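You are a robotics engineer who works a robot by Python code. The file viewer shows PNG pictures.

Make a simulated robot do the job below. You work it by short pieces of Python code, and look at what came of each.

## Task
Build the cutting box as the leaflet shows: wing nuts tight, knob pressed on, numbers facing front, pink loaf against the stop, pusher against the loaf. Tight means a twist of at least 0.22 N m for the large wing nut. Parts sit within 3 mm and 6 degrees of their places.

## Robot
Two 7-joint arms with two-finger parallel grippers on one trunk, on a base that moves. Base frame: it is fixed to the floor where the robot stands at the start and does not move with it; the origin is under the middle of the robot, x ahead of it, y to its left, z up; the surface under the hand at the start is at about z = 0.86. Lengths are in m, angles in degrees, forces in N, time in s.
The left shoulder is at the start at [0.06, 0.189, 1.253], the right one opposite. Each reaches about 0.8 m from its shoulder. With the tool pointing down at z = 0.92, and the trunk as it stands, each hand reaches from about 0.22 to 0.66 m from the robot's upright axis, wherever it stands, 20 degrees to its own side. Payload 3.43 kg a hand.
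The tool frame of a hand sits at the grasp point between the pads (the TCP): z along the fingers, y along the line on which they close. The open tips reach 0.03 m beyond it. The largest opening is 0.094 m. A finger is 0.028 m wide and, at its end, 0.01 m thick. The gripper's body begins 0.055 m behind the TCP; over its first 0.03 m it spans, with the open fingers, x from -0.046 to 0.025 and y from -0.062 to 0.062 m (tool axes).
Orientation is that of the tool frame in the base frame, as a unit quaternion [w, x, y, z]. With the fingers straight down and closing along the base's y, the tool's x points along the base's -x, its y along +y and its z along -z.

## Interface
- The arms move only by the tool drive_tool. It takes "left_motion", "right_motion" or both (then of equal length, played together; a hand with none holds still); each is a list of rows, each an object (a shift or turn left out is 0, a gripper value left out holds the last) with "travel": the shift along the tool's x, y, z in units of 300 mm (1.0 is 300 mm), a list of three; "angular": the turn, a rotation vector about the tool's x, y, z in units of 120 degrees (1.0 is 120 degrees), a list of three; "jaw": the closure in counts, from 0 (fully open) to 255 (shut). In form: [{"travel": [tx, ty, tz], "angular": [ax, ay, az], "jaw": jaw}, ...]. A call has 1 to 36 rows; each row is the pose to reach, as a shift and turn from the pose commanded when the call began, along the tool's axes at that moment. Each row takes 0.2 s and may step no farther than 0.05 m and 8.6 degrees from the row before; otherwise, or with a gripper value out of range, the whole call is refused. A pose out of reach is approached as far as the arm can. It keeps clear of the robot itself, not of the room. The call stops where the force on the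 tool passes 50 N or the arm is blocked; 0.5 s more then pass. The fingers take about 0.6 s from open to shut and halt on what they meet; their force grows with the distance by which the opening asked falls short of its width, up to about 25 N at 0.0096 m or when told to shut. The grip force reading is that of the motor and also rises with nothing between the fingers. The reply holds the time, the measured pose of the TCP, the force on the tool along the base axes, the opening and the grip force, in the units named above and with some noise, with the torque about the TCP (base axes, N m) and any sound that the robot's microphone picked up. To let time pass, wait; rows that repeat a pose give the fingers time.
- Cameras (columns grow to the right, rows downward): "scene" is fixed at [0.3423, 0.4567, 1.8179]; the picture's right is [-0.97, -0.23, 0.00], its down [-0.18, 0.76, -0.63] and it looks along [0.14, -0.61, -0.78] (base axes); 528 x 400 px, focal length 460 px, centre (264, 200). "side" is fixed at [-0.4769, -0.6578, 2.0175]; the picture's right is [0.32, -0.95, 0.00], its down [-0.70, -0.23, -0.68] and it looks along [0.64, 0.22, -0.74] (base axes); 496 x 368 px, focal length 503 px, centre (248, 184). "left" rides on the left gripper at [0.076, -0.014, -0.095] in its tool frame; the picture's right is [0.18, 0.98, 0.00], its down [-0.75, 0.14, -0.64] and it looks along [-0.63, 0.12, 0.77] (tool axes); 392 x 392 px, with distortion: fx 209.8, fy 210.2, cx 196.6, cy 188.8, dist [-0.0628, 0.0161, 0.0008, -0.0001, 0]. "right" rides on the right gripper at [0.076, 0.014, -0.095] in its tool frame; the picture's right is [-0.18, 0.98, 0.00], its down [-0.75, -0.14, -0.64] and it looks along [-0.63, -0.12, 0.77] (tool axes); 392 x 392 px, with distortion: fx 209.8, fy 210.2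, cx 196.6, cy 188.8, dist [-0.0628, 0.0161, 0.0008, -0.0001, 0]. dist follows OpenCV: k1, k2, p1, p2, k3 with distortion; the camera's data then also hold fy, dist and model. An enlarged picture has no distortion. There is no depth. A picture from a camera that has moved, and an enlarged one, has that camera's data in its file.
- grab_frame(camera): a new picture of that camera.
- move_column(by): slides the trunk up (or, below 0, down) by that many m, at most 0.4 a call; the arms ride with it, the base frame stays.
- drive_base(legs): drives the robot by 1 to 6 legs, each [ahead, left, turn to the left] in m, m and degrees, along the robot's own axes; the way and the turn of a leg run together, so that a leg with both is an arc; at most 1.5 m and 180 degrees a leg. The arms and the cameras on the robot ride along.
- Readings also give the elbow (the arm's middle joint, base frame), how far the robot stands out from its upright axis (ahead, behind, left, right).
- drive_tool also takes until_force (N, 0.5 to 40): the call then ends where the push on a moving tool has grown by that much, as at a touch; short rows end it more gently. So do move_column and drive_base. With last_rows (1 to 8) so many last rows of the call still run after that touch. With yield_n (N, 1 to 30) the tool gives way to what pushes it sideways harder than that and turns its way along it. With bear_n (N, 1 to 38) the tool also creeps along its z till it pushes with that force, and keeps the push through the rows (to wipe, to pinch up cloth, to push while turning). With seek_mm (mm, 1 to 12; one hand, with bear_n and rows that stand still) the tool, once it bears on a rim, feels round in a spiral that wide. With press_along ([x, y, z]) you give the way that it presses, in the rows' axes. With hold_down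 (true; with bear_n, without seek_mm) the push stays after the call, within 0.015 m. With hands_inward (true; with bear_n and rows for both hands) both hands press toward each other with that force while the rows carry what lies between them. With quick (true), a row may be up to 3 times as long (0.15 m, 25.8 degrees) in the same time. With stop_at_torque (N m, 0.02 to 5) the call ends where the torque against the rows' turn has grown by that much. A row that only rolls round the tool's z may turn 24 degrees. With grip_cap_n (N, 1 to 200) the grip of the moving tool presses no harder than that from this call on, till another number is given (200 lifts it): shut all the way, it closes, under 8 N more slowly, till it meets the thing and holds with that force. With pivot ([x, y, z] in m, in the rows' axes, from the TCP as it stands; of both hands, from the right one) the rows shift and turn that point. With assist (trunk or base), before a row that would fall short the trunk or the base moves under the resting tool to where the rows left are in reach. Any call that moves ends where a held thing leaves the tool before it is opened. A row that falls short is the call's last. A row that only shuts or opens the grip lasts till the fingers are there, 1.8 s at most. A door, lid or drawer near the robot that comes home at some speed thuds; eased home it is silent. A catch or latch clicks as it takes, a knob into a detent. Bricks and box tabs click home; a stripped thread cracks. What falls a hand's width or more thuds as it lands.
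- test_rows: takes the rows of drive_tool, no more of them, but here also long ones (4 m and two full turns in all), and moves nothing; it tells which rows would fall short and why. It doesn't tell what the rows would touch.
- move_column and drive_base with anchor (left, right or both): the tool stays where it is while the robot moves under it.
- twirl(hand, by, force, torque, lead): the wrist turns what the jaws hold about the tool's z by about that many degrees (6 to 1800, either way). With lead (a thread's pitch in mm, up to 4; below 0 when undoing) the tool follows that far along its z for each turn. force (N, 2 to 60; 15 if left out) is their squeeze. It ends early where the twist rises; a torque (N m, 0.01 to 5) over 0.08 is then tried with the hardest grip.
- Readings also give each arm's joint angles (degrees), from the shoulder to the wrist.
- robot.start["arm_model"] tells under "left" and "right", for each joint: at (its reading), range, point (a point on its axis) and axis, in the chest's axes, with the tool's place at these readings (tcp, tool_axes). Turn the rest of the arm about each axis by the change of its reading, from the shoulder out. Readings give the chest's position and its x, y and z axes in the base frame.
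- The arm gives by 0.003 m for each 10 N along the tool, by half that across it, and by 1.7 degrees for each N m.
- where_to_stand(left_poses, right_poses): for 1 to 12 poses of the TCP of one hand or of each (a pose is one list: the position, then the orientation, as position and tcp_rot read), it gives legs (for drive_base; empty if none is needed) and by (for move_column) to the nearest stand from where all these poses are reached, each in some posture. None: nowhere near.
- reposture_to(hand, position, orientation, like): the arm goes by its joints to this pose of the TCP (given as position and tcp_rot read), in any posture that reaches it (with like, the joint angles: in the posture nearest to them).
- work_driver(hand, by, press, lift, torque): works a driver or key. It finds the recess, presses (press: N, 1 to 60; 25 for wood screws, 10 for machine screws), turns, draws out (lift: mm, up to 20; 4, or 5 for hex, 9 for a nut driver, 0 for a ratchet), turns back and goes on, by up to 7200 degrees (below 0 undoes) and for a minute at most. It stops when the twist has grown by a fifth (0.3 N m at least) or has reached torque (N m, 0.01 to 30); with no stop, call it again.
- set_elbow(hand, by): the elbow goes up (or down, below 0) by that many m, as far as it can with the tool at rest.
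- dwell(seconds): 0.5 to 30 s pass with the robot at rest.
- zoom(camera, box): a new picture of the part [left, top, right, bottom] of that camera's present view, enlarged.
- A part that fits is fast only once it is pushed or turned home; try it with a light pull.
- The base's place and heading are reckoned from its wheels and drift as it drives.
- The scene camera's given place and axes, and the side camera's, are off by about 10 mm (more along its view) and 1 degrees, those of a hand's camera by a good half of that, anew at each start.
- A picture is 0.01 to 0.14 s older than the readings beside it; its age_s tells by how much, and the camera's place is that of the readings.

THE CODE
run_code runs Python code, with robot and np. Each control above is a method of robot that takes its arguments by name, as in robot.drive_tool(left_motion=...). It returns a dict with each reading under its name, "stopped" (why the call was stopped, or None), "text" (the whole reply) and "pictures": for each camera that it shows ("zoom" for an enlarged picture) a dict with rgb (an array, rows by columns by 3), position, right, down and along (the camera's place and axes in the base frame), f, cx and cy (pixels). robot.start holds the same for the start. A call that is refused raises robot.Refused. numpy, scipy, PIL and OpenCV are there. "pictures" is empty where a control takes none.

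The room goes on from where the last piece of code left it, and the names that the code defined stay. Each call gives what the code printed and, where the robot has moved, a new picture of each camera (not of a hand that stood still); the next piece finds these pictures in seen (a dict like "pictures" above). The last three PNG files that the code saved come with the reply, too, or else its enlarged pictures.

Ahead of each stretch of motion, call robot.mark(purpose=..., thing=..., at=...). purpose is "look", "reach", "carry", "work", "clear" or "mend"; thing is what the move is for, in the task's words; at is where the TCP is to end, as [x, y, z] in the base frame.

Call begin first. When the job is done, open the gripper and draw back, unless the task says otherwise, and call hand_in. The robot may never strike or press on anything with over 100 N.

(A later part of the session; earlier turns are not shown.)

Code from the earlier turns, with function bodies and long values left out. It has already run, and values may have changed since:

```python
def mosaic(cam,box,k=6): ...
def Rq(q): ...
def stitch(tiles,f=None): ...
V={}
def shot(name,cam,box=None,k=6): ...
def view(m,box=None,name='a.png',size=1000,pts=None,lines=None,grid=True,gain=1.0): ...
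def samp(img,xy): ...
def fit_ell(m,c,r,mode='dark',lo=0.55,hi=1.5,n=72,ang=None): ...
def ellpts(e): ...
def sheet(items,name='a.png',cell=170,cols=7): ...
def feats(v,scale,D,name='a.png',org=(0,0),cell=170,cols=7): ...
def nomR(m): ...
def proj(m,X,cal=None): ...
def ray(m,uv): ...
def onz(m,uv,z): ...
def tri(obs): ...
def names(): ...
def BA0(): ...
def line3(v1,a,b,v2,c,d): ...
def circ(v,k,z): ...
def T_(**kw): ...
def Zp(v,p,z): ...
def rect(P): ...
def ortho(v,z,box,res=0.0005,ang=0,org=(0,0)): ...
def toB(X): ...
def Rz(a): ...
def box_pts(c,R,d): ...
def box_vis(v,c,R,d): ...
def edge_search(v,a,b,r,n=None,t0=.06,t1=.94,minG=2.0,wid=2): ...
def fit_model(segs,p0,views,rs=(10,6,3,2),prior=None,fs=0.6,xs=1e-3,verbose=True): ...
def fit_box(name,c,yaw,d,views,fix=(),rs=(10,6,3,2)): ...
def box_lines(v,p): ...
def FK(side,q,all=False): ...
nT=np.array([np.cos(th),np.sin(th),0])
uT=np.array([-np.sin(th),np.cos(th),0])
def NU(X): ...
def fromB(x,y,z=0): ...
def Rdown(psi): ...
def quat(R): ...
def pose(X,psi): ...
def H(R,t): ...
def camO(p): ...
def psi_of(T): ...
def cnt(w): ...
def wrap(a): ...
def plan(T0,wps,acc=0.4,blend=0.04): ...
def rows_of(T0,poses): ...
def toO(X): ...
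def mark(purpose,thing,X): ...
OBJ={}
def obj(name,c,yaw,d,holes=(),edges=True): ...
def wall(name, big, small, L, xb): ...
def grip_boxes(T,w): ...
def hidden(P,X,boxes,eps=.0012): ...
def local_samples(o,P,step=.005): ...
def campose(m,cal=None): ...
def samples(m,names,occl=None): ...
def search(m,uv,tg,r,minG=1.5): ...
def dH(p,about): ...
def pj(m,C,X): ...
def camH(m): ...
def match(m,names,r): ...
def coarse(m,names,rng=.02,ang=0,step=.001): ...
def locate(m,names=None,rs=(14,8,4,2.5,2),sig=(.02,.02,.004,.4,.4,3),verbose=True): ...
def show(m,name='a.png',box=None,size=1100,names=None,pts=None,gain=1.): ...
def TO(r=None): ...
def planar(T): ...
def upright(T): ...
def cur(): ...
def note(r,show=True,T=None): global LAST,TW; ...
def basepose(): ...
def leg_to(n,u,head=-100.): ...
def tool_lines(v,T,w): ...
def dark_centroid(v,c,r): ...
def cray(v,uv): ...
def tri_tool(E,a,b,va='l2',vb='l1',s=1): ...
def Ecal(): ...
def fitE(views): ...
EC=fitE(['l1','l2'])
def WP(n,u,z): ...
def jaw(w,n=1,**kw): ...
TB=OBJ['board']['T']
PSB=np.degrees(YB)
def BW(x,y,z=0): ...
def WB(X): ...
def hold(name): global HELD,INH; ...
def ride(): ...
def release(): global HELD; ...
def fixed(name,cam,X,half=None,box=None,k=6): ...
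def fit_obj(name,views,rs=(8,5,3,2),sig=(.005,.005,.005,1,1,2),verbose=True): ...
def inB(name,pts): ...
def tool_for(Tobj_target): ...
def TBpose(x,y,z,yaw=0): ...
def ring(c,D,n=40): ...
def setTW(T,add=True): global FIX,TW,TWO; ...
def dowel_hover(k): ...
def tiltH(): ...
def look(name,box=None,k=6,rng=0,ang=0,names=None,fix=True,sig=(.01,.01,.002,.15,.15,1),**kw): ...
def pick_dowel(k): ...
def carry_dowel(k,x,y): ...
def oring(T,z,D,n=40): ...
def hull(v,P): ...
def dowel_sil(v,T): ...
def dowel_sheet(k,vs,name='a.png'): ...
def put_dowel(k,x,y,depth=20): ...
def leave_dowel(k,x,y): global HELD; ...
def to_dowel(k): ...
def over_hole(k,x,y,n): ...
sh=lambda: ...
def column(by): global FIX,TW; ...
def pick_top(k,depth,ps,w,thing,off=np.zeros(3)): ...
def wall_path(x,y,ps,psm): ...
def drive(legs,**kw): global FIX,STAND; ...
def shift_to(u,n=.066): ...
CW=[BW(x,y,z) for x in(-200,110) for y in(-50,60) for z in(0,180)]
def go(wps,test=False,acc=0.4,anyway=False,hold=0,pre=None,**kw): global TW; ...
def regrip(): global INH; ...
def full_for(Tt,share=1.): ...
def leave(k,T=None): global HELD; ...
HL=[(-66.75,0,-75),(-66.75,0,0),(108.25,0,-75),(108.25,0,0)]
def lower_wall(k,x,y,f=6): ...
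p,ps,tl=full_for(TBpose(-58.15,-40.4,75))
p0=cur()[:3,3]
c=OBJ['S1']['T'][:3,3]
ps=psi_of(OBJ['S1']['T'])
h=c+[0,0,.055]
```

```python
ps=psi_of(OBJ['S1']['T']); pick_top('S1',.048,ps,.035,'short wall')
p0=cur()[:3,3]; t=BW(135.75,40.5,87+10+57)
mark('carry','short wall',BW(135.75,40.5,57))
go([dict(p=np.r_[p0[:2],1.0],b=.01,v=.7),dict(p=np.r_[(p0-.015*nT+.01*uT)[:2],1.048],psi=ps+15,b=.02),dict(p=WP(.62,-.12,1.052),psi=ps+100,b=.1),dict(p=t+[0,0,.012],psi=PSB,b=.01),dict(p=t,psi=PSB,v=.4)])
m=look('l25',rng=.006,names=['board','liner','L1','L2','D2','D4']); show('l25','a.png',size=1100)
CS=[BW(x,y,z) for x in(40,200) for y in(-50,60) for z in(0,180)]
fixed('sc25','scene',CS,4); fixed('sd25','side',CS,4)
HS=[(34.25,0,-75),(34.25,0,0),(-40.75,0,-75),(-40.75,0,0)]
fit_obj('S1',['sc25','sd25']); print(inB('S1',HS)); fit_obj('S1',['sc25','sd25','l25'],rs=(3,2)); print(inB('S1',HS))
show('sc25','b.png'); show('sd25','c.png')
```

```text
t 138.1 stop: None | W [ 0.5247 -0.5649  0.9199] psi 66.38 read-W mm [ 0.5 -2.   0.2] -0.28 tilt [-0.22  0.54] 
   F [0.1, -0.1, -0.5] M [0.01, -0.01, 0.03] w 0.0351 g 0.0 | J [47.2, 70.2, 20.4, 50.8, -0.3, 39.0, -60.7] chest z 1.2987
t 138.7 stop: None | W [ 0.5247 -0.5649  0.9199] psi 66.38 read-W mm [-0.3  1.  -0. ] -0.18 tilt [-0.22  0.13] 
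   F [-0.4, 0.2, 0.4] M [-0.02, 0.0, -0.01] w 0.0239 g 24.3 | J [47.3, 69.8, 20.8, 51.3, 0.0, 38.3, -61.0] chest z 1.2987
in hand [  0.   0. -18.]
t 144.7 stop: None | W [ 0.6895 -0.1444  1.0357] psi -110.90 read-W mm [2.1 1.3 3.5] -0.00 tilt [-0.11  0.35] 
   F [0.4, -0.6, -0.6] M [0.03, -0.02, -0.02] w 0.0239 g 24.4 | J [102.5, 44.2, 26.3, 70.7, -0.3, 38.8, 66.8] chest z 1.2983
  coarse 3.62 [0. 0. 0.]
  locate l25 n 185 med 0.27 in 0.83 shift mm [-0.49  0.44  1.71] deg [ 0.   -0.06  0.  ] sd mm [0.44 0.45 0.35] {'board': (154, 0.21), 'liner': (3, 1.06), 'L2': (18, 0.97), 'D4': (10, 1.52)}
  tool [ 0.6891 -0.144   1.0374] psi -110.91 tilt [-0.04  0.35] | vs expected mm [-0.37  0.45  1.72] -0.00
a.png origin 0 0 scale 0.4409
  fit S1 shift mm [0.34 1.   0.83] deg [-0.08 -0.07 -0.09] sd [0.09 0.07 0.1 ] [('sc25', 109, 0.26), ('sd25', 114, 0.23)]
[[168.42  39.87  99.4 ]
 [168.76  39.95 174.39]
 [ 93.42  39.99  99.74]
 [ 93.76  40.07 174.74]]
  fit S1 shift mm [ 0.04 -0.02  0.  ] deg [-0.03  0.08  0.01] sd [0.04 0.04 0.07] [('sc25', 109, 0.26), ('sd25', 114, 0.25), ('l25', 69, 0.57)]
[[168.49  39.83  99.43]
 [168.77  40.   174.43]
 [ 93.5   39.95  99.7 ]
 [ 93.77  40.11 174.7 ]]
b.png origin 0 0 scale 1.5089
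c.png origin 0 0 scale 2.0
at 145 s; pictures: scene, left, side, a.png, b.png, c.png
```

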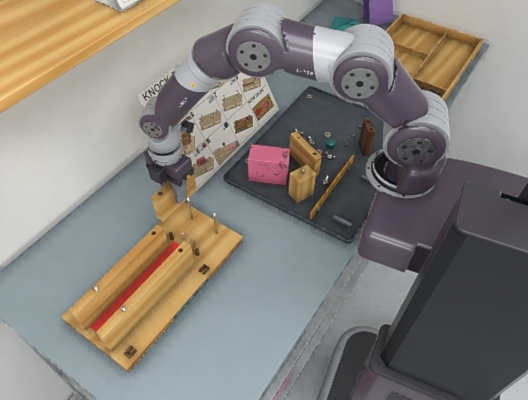

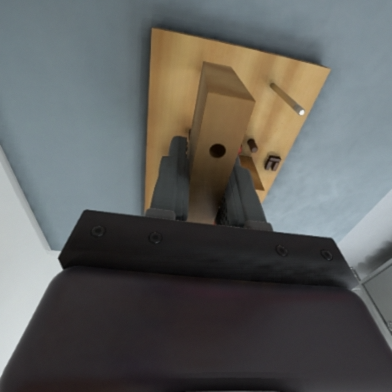

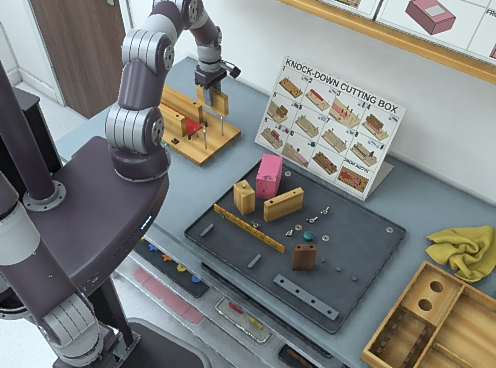

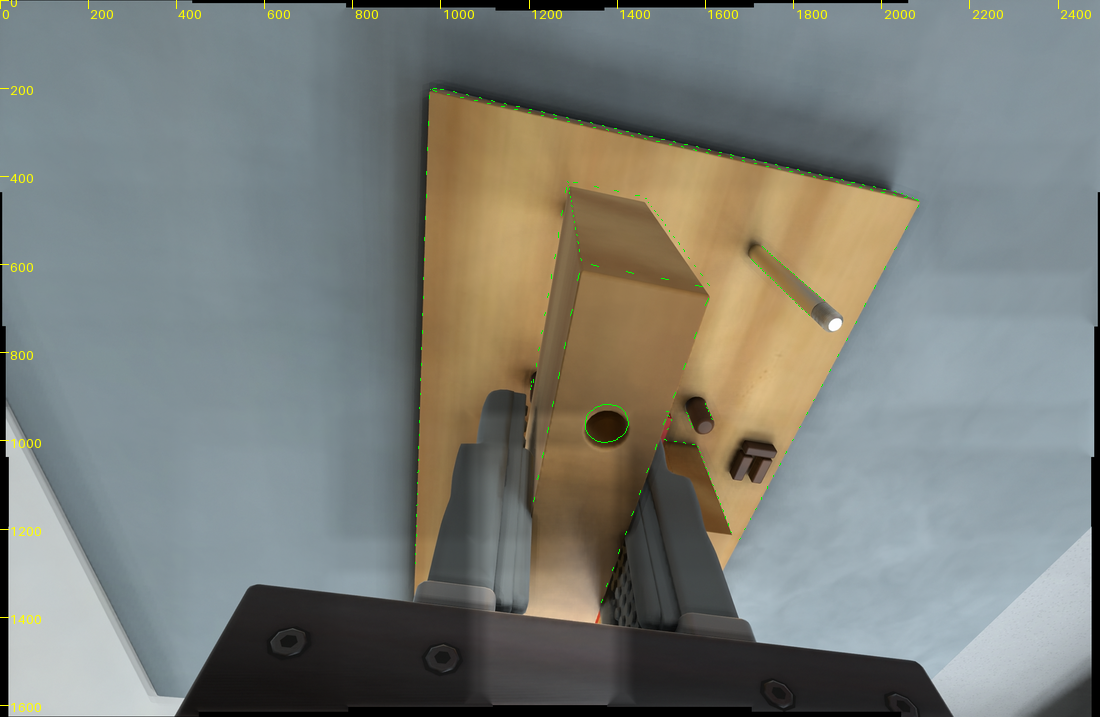

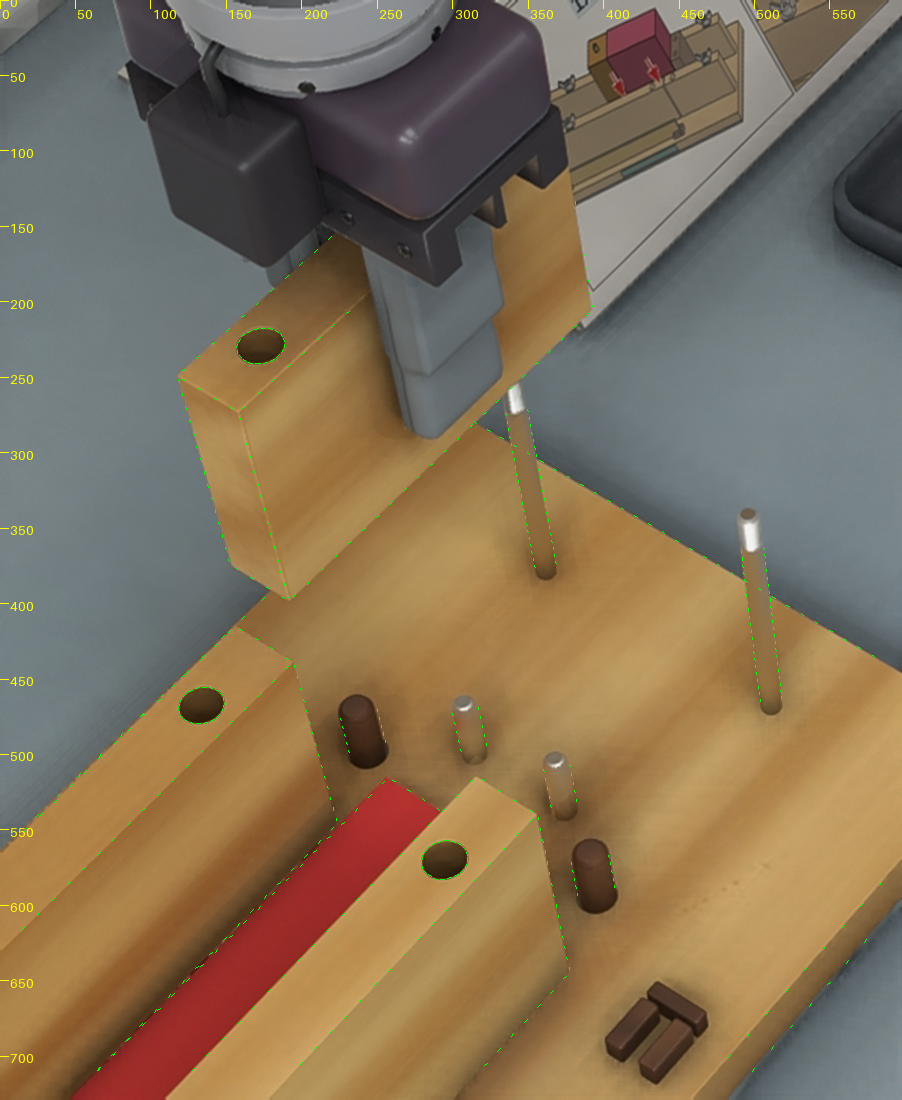

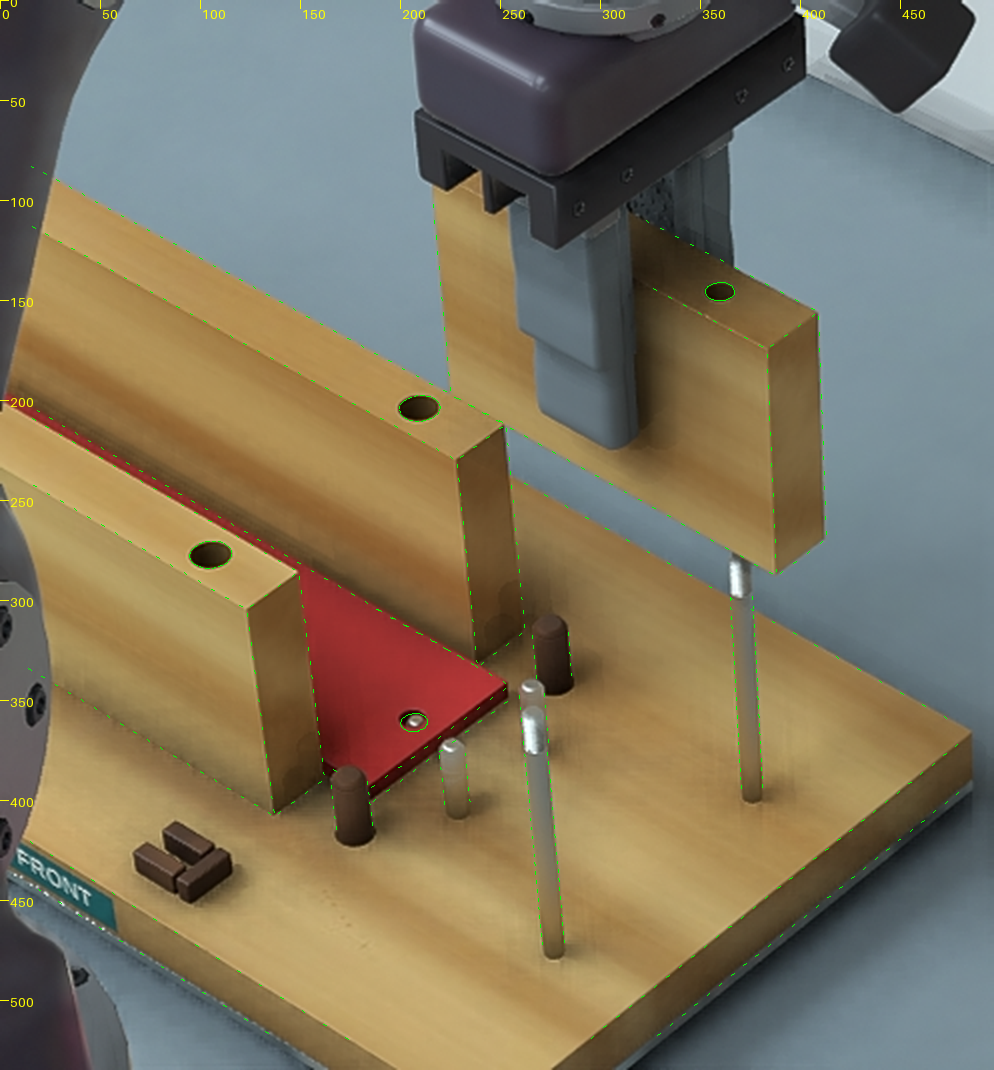

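```python
m=V['l25']; C0=m['C'].copy()
locate(m,['S1'],rs=(16,10,6,3,2),sig=(.002,.002,.002,.01,.01,.01))
locate(m,['S1','board','L2','D4'],rs=(8,5,3,2),sig=(.002,.002,.002,.3,.3,.3)); T=m['C']@np.linalg.inv(EC); print(WB(T[:3,3]),np.degrees(T[:2,2]),WB(m['T'][:3,3]))
show('l25','a.png',[850,350,2200,1300],1350)
# are the fixed cameras true on the upright studs?
for v in('sc6','sc24','sd24','sc25','sd25'):
    for x,y in((170,40.5),(170,-40.5),(-125,40.5),(-125,-40.5)):
        out=[]
        for z0,z1 in((4,20),(55,72)):
            o=dict(T=TB,d=np.ones(3),edges=False,holes=[],cyl=[(x/1000,y/1000,z0/1000,z1/1000,.006)]); X,U,Wt=local_samples(o,campose(v)[0]); Xw=X@TB[:3,:3].T+TB[:3,3]
            uv=proj(v,Xw); 
            if uv.min()<10 or uv[:,0].max()>V[v]['rgb'].shape[1]-10: continue
            tg=proj(v,Xw+[0,0,1e-4])-uv; tg/=np.linalg.norm(tg,axis=1,keepdims=True); q,nr,ok=search(V[v],uv,tg,2.5); e=((q-uv)*nr).sum(1); n=len(e)//2
            out.append((round(float(np.median(e[:n])+np.median(e[n:]))/2,2),int(ok.sum())))
        if (x>0 or v=='sc6'): print(v,x,y,out)
```

```text
locate l25 n 70 med 0.53 in 0.74 shift mm [ 0.08 -0.1   0.71] deg [-0. -0. -0.] sd mm [0.04 0.08 0.15] {'S1': (70, 0.53)}
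  locate l25 n 260 med 0.33 in 0.81 shift mm [-0.    0.38 -0.47] deg [-0.06  0.01  0.01] sd mm [0.04 0.08 0.09] {'S1': (72, 0.51), 'board': (160, 0.28), 'L2': (18, 0.97), 'D4': (10, 1.63)}
[135.3008  39.9705 155.866 ] [-0.0545  0.2843] [135.4674  39.9926 155.7246]
a.png origin 850 350 scale 1.0
sc6 170 40.5 [(-0.25, 10), (-0.38, 10)]
sc6 170 -40.5 [(0.5, 10), (-0.12, 9)]
sc6 -125 40.5 [(0.12, 10), (-0.12, 10)]
sc6 -125 -40.5 [(0.12, 10), (0.37, 9)]
sc24 170 40.5 [(-0.13, 10), (-0.25, 10)]
sc24 170 -40.5 []
sd24 170 40.5 []
sd24 170 -40.5 [(0.0, 10), (0.25, 10)]
sc25 170 40.5 [(-0.12, 10), (-0.25, 9)]
sc25 170 -40.5 [(0.38, 10), (-0.25, 9)]
sd25 170 40.5 [(0.12, 10), (0.12, 10)]
sd25 170 -40.5 [(0.25, 10), (0.25, 10)]
at 145 s; pictures: a.png
```

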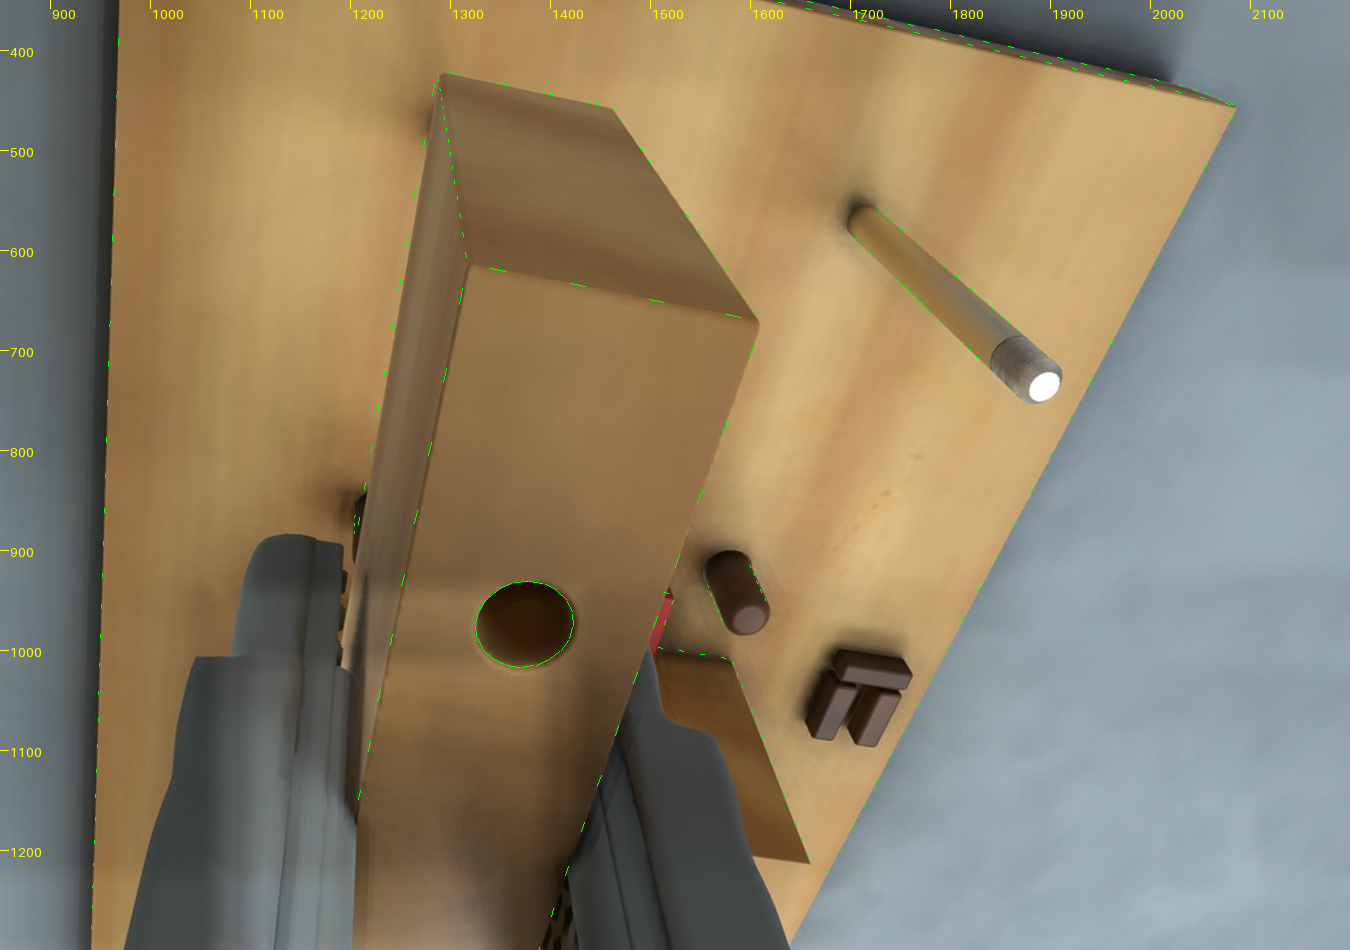

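```python
lower_wall('S1',135.75,40.5)
fixed('sc26','scene',CS,4); fixed('sd26','side',CS,4)
fit_obj('S1',['sc26','sd26']); print(inB('S1',HS)); show('sd26','a.png')
```

```text
[136.7694  40.4822  56.1748] -110.80355899411684 [-0.2396 -0.0471  0.0002]
t 149.6 stop: None | W [ 0.6891 -0.1454  0.9376] psi -110.80 read-W mm [ 0.2 -2.6  0. ] -0.25 tilt [-0.16  0.03] 
   F [-0.6, 0.4, -0.3] M [-0.08, -0.01, -0.01] w 0.0238 g 24.9 | J [102.3, 59.1, 27.2, 61.9, -0.2, 31.9, 66.9] chest z 1.2983
    ["stopped in row 21 (left hand): the force on the tool changed by as much as was asked; the commanded pose now lies on the row's line, as far along as the tool got"]
[[135.75  40.5   -0.26]]
  fit S1 shift mm [ 0.56 -0.54  0.73] deg [-0.04  0.22 -0.02] sd [0.1  0.09 0.15] [('sc26', 85, 0.38), ('sd26', 108, 0.5)]
[[170.45  40.95   0.54]
 [170.31  41.2   75.54]
 [ 95.45  40.98   0.39]
 [ 95.31  41.23  75.39]]
a.png origin 0 0 scale 2.0
at 150 s; pictures: scene, left, side, a.png
```

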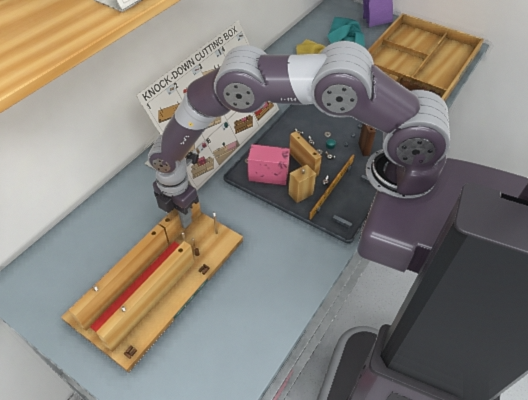

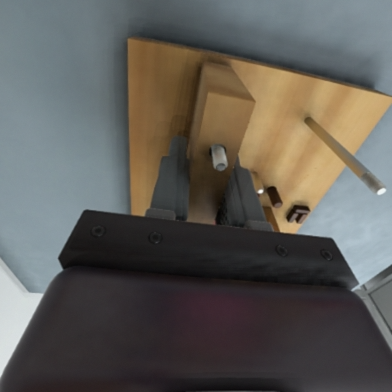

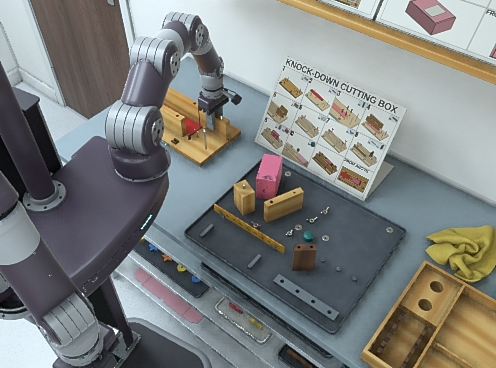

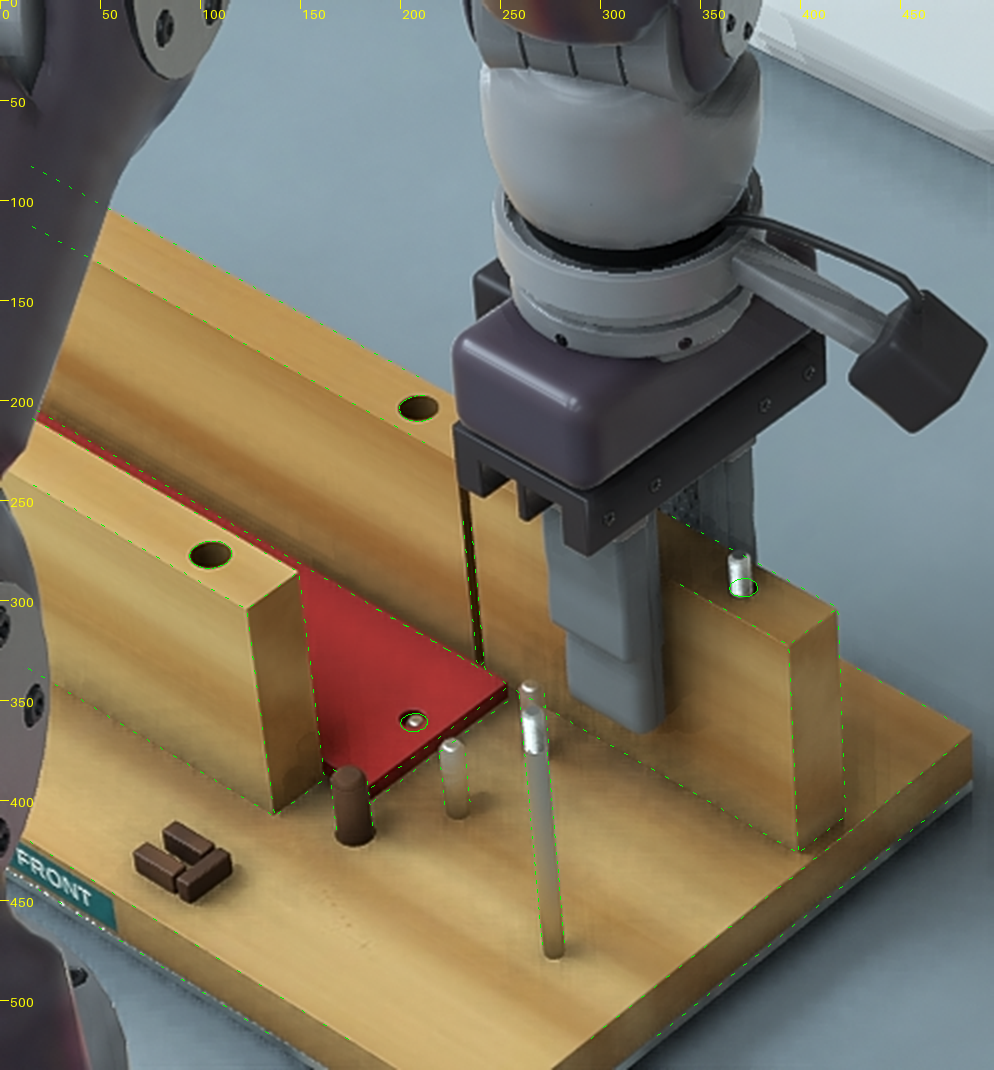

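```python
leave('S1',TBpose(136.2,41.0,75)); OBJ['D2']['cyl']=[]; OBJ['S1']['holes']=[h for h in OBJ['S1']['holes'] if h[2]>.01]
OBJ['board']['cyl']=[c for c in OBJ['board']['cyl'] if not(c[0]>.15 and c[1]>0)]+[(.17,.0405,.077,.085,.006)]
p0=cur()[:3,3]; c=OBJ['S2']['T'][:3,3]; ps=psi_of(OBJ['S2']['T'])+180; h=c+[0,0,.06]
mark('reach','short wall',c+[0,0,-.018])
go([dict(p=np.r_[p0[:2],1.035],w=.036,v=.8,b=.015),dict(p=np.r_[h[:2],1.035],psi=ps,b=.025),dict(p=h,psi=ps)],pre=[.036,.036])
m=look('l27'); show('l27','a.png',size=1000)
assert np.linalg.norm(m['T'][:3,3]-m['TW0'][:3,3])<.005
pick_top('S2',.048,ps,.035,'short wall')
p0=cur()[:3,3]; t=BW(135.75,-40.5,87+10+57)
mark('carry','short wall',BW(135.75,-40.5,57))
go([dict(p=np.r_[p0[:2],1.048],b=.02,v=.7),dict(p=t+[0,0,.012],psi=PSB+180,b=.01),dict(p=t,psi=PSB+180,v=.4)])
m=look('l28',rng=.006,names=['board','liner','L1','L2','S1','D4'])
fixed('sc28','scene',CS,4); fixed('sd28','side',CS,4)
fit_obj('S2',['sc28','sd28']); print(inB('S2',HS)); fit_obj('S2',['sc28','sd28','l28'],rs=(3,2)); print(inB('S2',HS))
show('sc28','b.png'); show('sd28','c.png')
```

```text
t 154.7 stop: None | W [ 0.4367 -0.4555  0.9979] psi 136.59 read-W mm [-0.8 -1.6  0.1] 0.18 tilt [-0.09  0.4 ] 
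   F [-0.5, -0.2, 1.2] M [0.02, 0.0, 0.0] w 0.0356 g 0.1 | J [46.6, 32.0, 39.6, 90.2, -0.4, 18.5, 10.5] chest z 1.299
  locate l27 n 347 med 0.48 in 0.77 shift mm [-0.22 -0.51  0.08] deg [-0.06 -0.05  0.02] sd mm [0.09 0.11 0.08] {'S2': (162, 0.28), 'stop': (14, 1.11), 'pusher': (35, 1.43), 'loaf': (74, 0.51), 'W1': (20, 0.25), 'W2': (20, 0.74), 'W4': (9, 0.01), 'ruler': (13, 0.73)}
  tool [ 0.4366 -0.4561  0.9981] psi 136.79 tilt [-0.04  0.35] | vs expected mm [-0.11 -0.58  0.18] 0.20
a.png origin 0 0 scale 0.4008
t 156.2 stop: None | W [ 0.4367 -0.4555  0.9199] psi 136.59 read-W mm [ 0.1 -1.2 -1. ] 0.19 tilt [-0.09  0.4 ] 
   F [-0.4, -0.1, 0.0] M [-0.01, -0.01, -0.04] w 0.0356 g 0.0 | J [46.7, 45.4, 41.6, 81.2, -0.5, 12.0, 10.6] chest z 1.299
t 156.7 stop: None | W [ 0.4367 -0.4555  0.9199] psi 136.59 read-W mm [ 0.3 -1.1 -1.2] 0.19 tilt [-0.09  0.4 ] 
   F [-1.4, 0.2, -1.1] M [-0.03, 0.0, -0.04] w 0.0239 g 24.9 | J [46.7, 45.5, 41.5, 81.1, -0.5, 12.1, 10.6] chest z 1.299
in hand [  0.  -0. -18.]
t 160.9 stop: None | W [ 0.6138 -0.1155  1.0357] psi 69.10 read-W mm [ 0.2 -1.3 -1.6] -0.14 tilt [0.03 0.16] 
   F [0.1, -0.1, -1.5] M [0.02, 0.03, -0.02] w 0.0238 g 25.0 | J [107.0, 31.7, 34.0, 87.5, -0.2, 26.7, -117.7] chest z 1.2988
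  coarse 3.26 [0. 0. 0.]
  locate l28 n 327 med 0.70 in 0.70 shift mm [0.23 0.3  0.32] deg [-0.21  0.13  0.34] sd mm [0.13 0.17 0.1 ] {'board': (55, 0.77), 'liner': (34, 0.77), 'L1': (66, 0.53), 'L2': (57, 0.51), 'S1': (115, 0.74)}
  tool [ 0.6143 -0.1157  1.0363] psi 69.30 tilt [-0.11 -0.05] | vs expected mm [ 0.46 -0.14  0.65] 0.20
  fit S2 shift mm [-0.72 -0.17 -0.18] deg [-0.17 -0.25 -0.37] sd [0.08 0.07 0.1 ] [('sc28', 102, 0.49), ('sd28', 113, 0.25)]
[[170.56 -40.44  97.56]
 [170.36 -40.71 172.56]
 [ 95.56 -40.21  97.36]
 [ 95.36 -40.48 172.36]]
  fit S2 shift mm [-0.01  0.01  0.02] deg [-0.01  0.    0.02] sd [0.06 0.06 0.09] [('sc28', 102, 0.4), ('sd28', 113, 0.25), ('l28', 54, 0.52)]
[[170.56 -40.44  97.58]
 [170.36 -40.71 172.58]
 [ 95.57 -40.24  97.37]
 [ 95.36 -40.51 172.37]]
b.png origin 0 0 scale 1.5089
c.png origin 0 0 scale 2.0
at 161 s; pictures: scene, left, side, a.png, b.png, c.png
```

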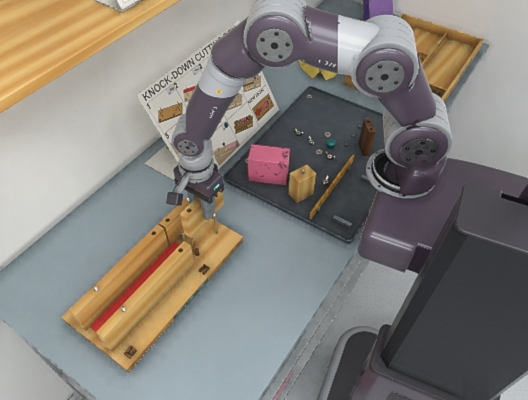

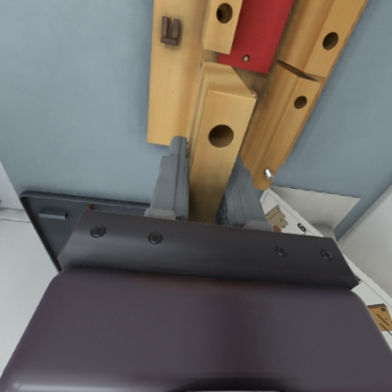

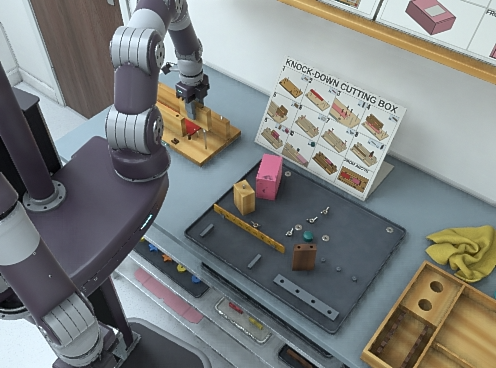

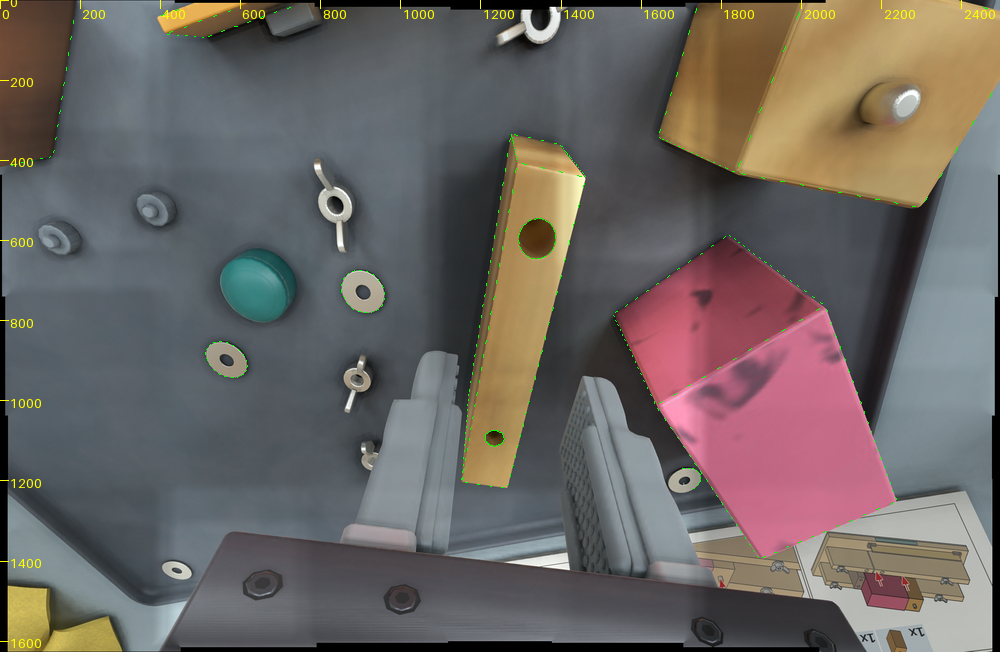

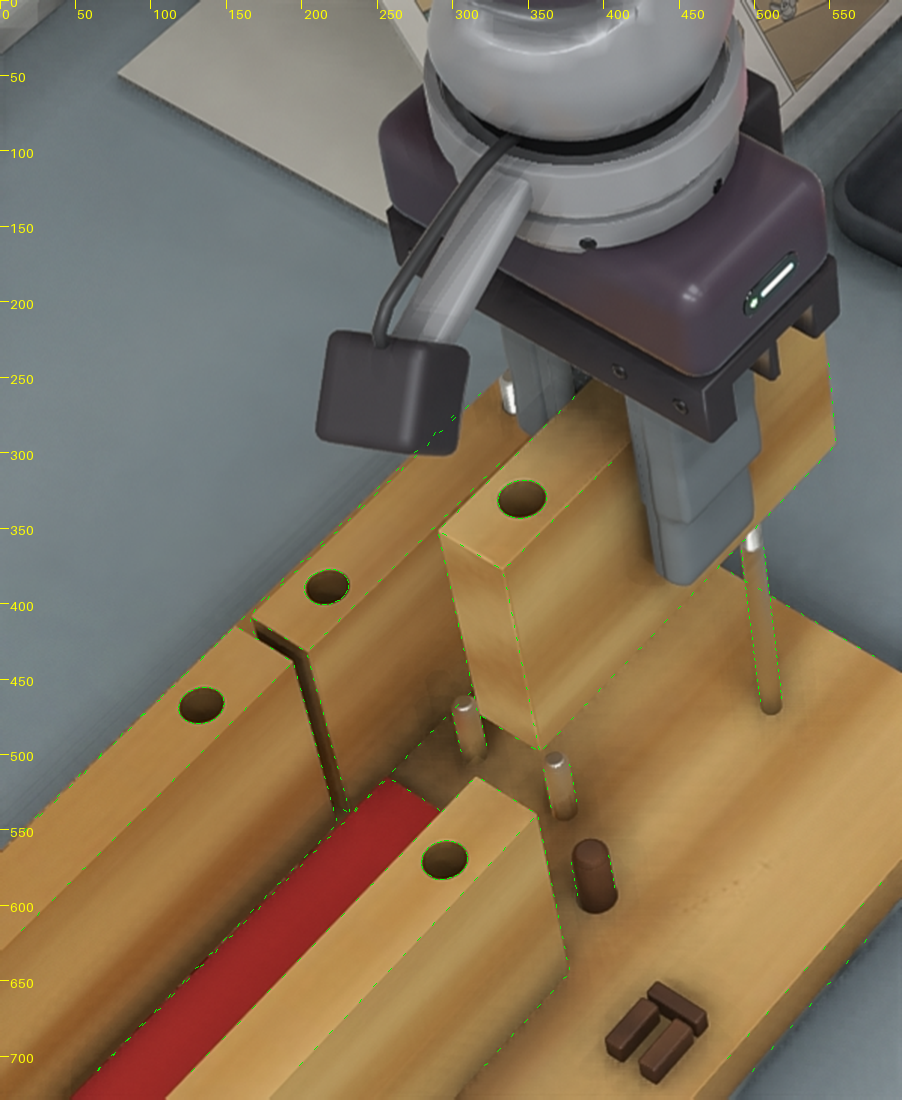

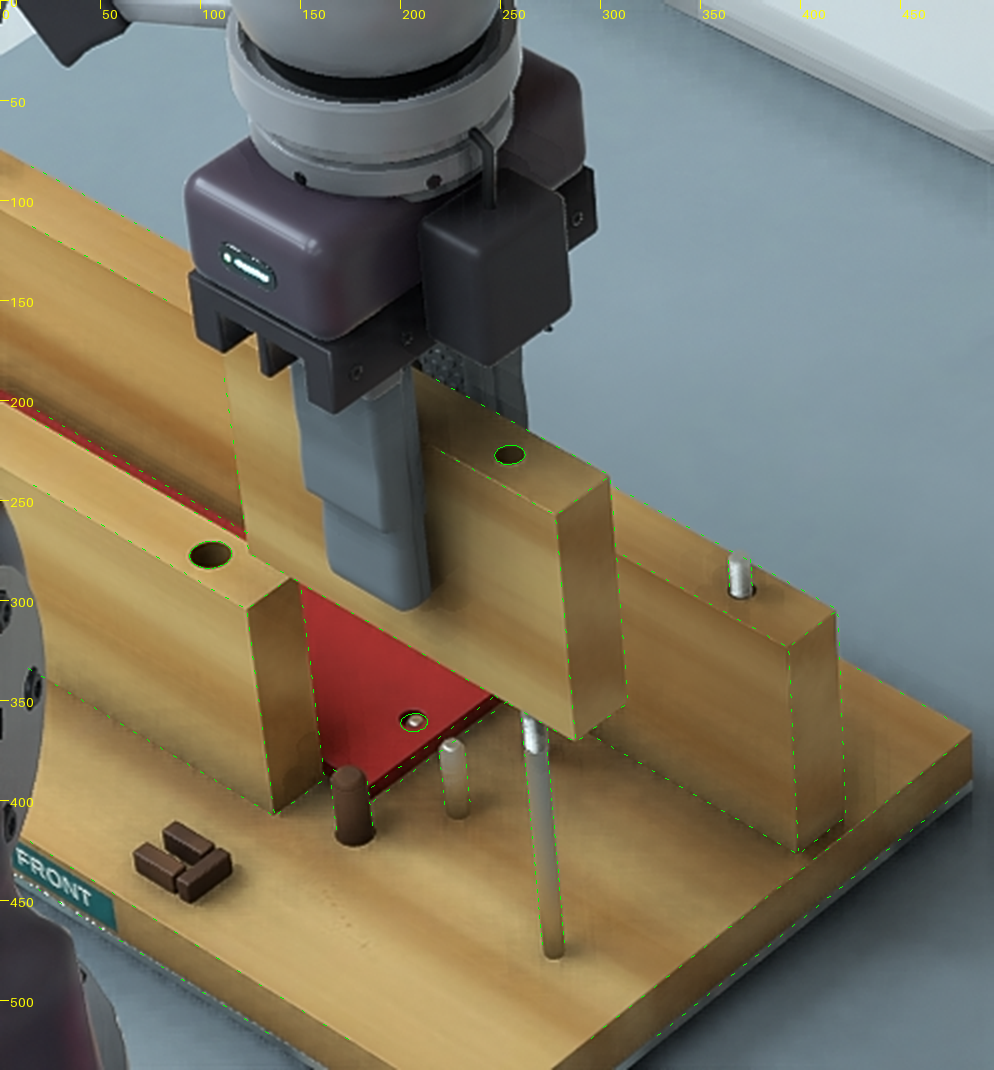

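```python
lower_wall('S2',135.75,-40.6)
fixed('sc29','scene',CS,4); fixed('sd29','side',CS,4)
fit_obj('S2',['sc29','sd29']); print(inB('S2',HS)); show('sd29','a.png')
TRAY=[WP(n,u,z) for n in(.32,.76) for u in(-.63,-.09) for z in(.86,.93)]
fixed('sc30','scene',TRAY,2); fixed('sd30','side',TRAY,2)
view('sc30',None,'b.png',1400); view('sd30',None,'c.png',1400)
```

```text
[135.3097 -40.0616  57.1638] 69.25555873272526 [0.2215 0.1381 0.0003]
t 165.8 stop: None | W [ 0.6144 -0.1153  0.9397] psi 69.26 read-W mm [-1.  -0.2 -0. ] -0.30 tilt [-0.08  0.51] 
   F [1.4, -0.1, 1.0] M [0.01, -0.03, 0.0] w 0.0238 g 25.2 | J [106.8, 46.9, 36.6, 78.1, -1.6, 18.4, -116.1] chest z 1.2988
    ["stopped in row 21 (left hand): the force on the tool changed by as much as was asked; the commanded pose now lies on the row's line, as far along as the tool got"]
[[135.75 -40.6    0.9 ]]
  fit S2 shift mm [ 0.08 -0.71 -0.74] deg [ 0.18  0.29 -0.05] sd [0.09 0.08 0.13] [('sc29', 82, 0.27), ('sd29', 109, 0.28)]
[[170.55 -40.75   0.12]
 [170.63 -40.3   75.12]
 [ 95.55 -40.68   0.2 ]
 [ 95.63 -40.23  75.2 ]]
a.png origin 0 0 scale 2.0
b.png origin 0 0 scale 1.0079
c.png origin 0 0 scale 0.9056
at 166 s; pictures: scene, left, side, a.png, b.png, c.png
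```

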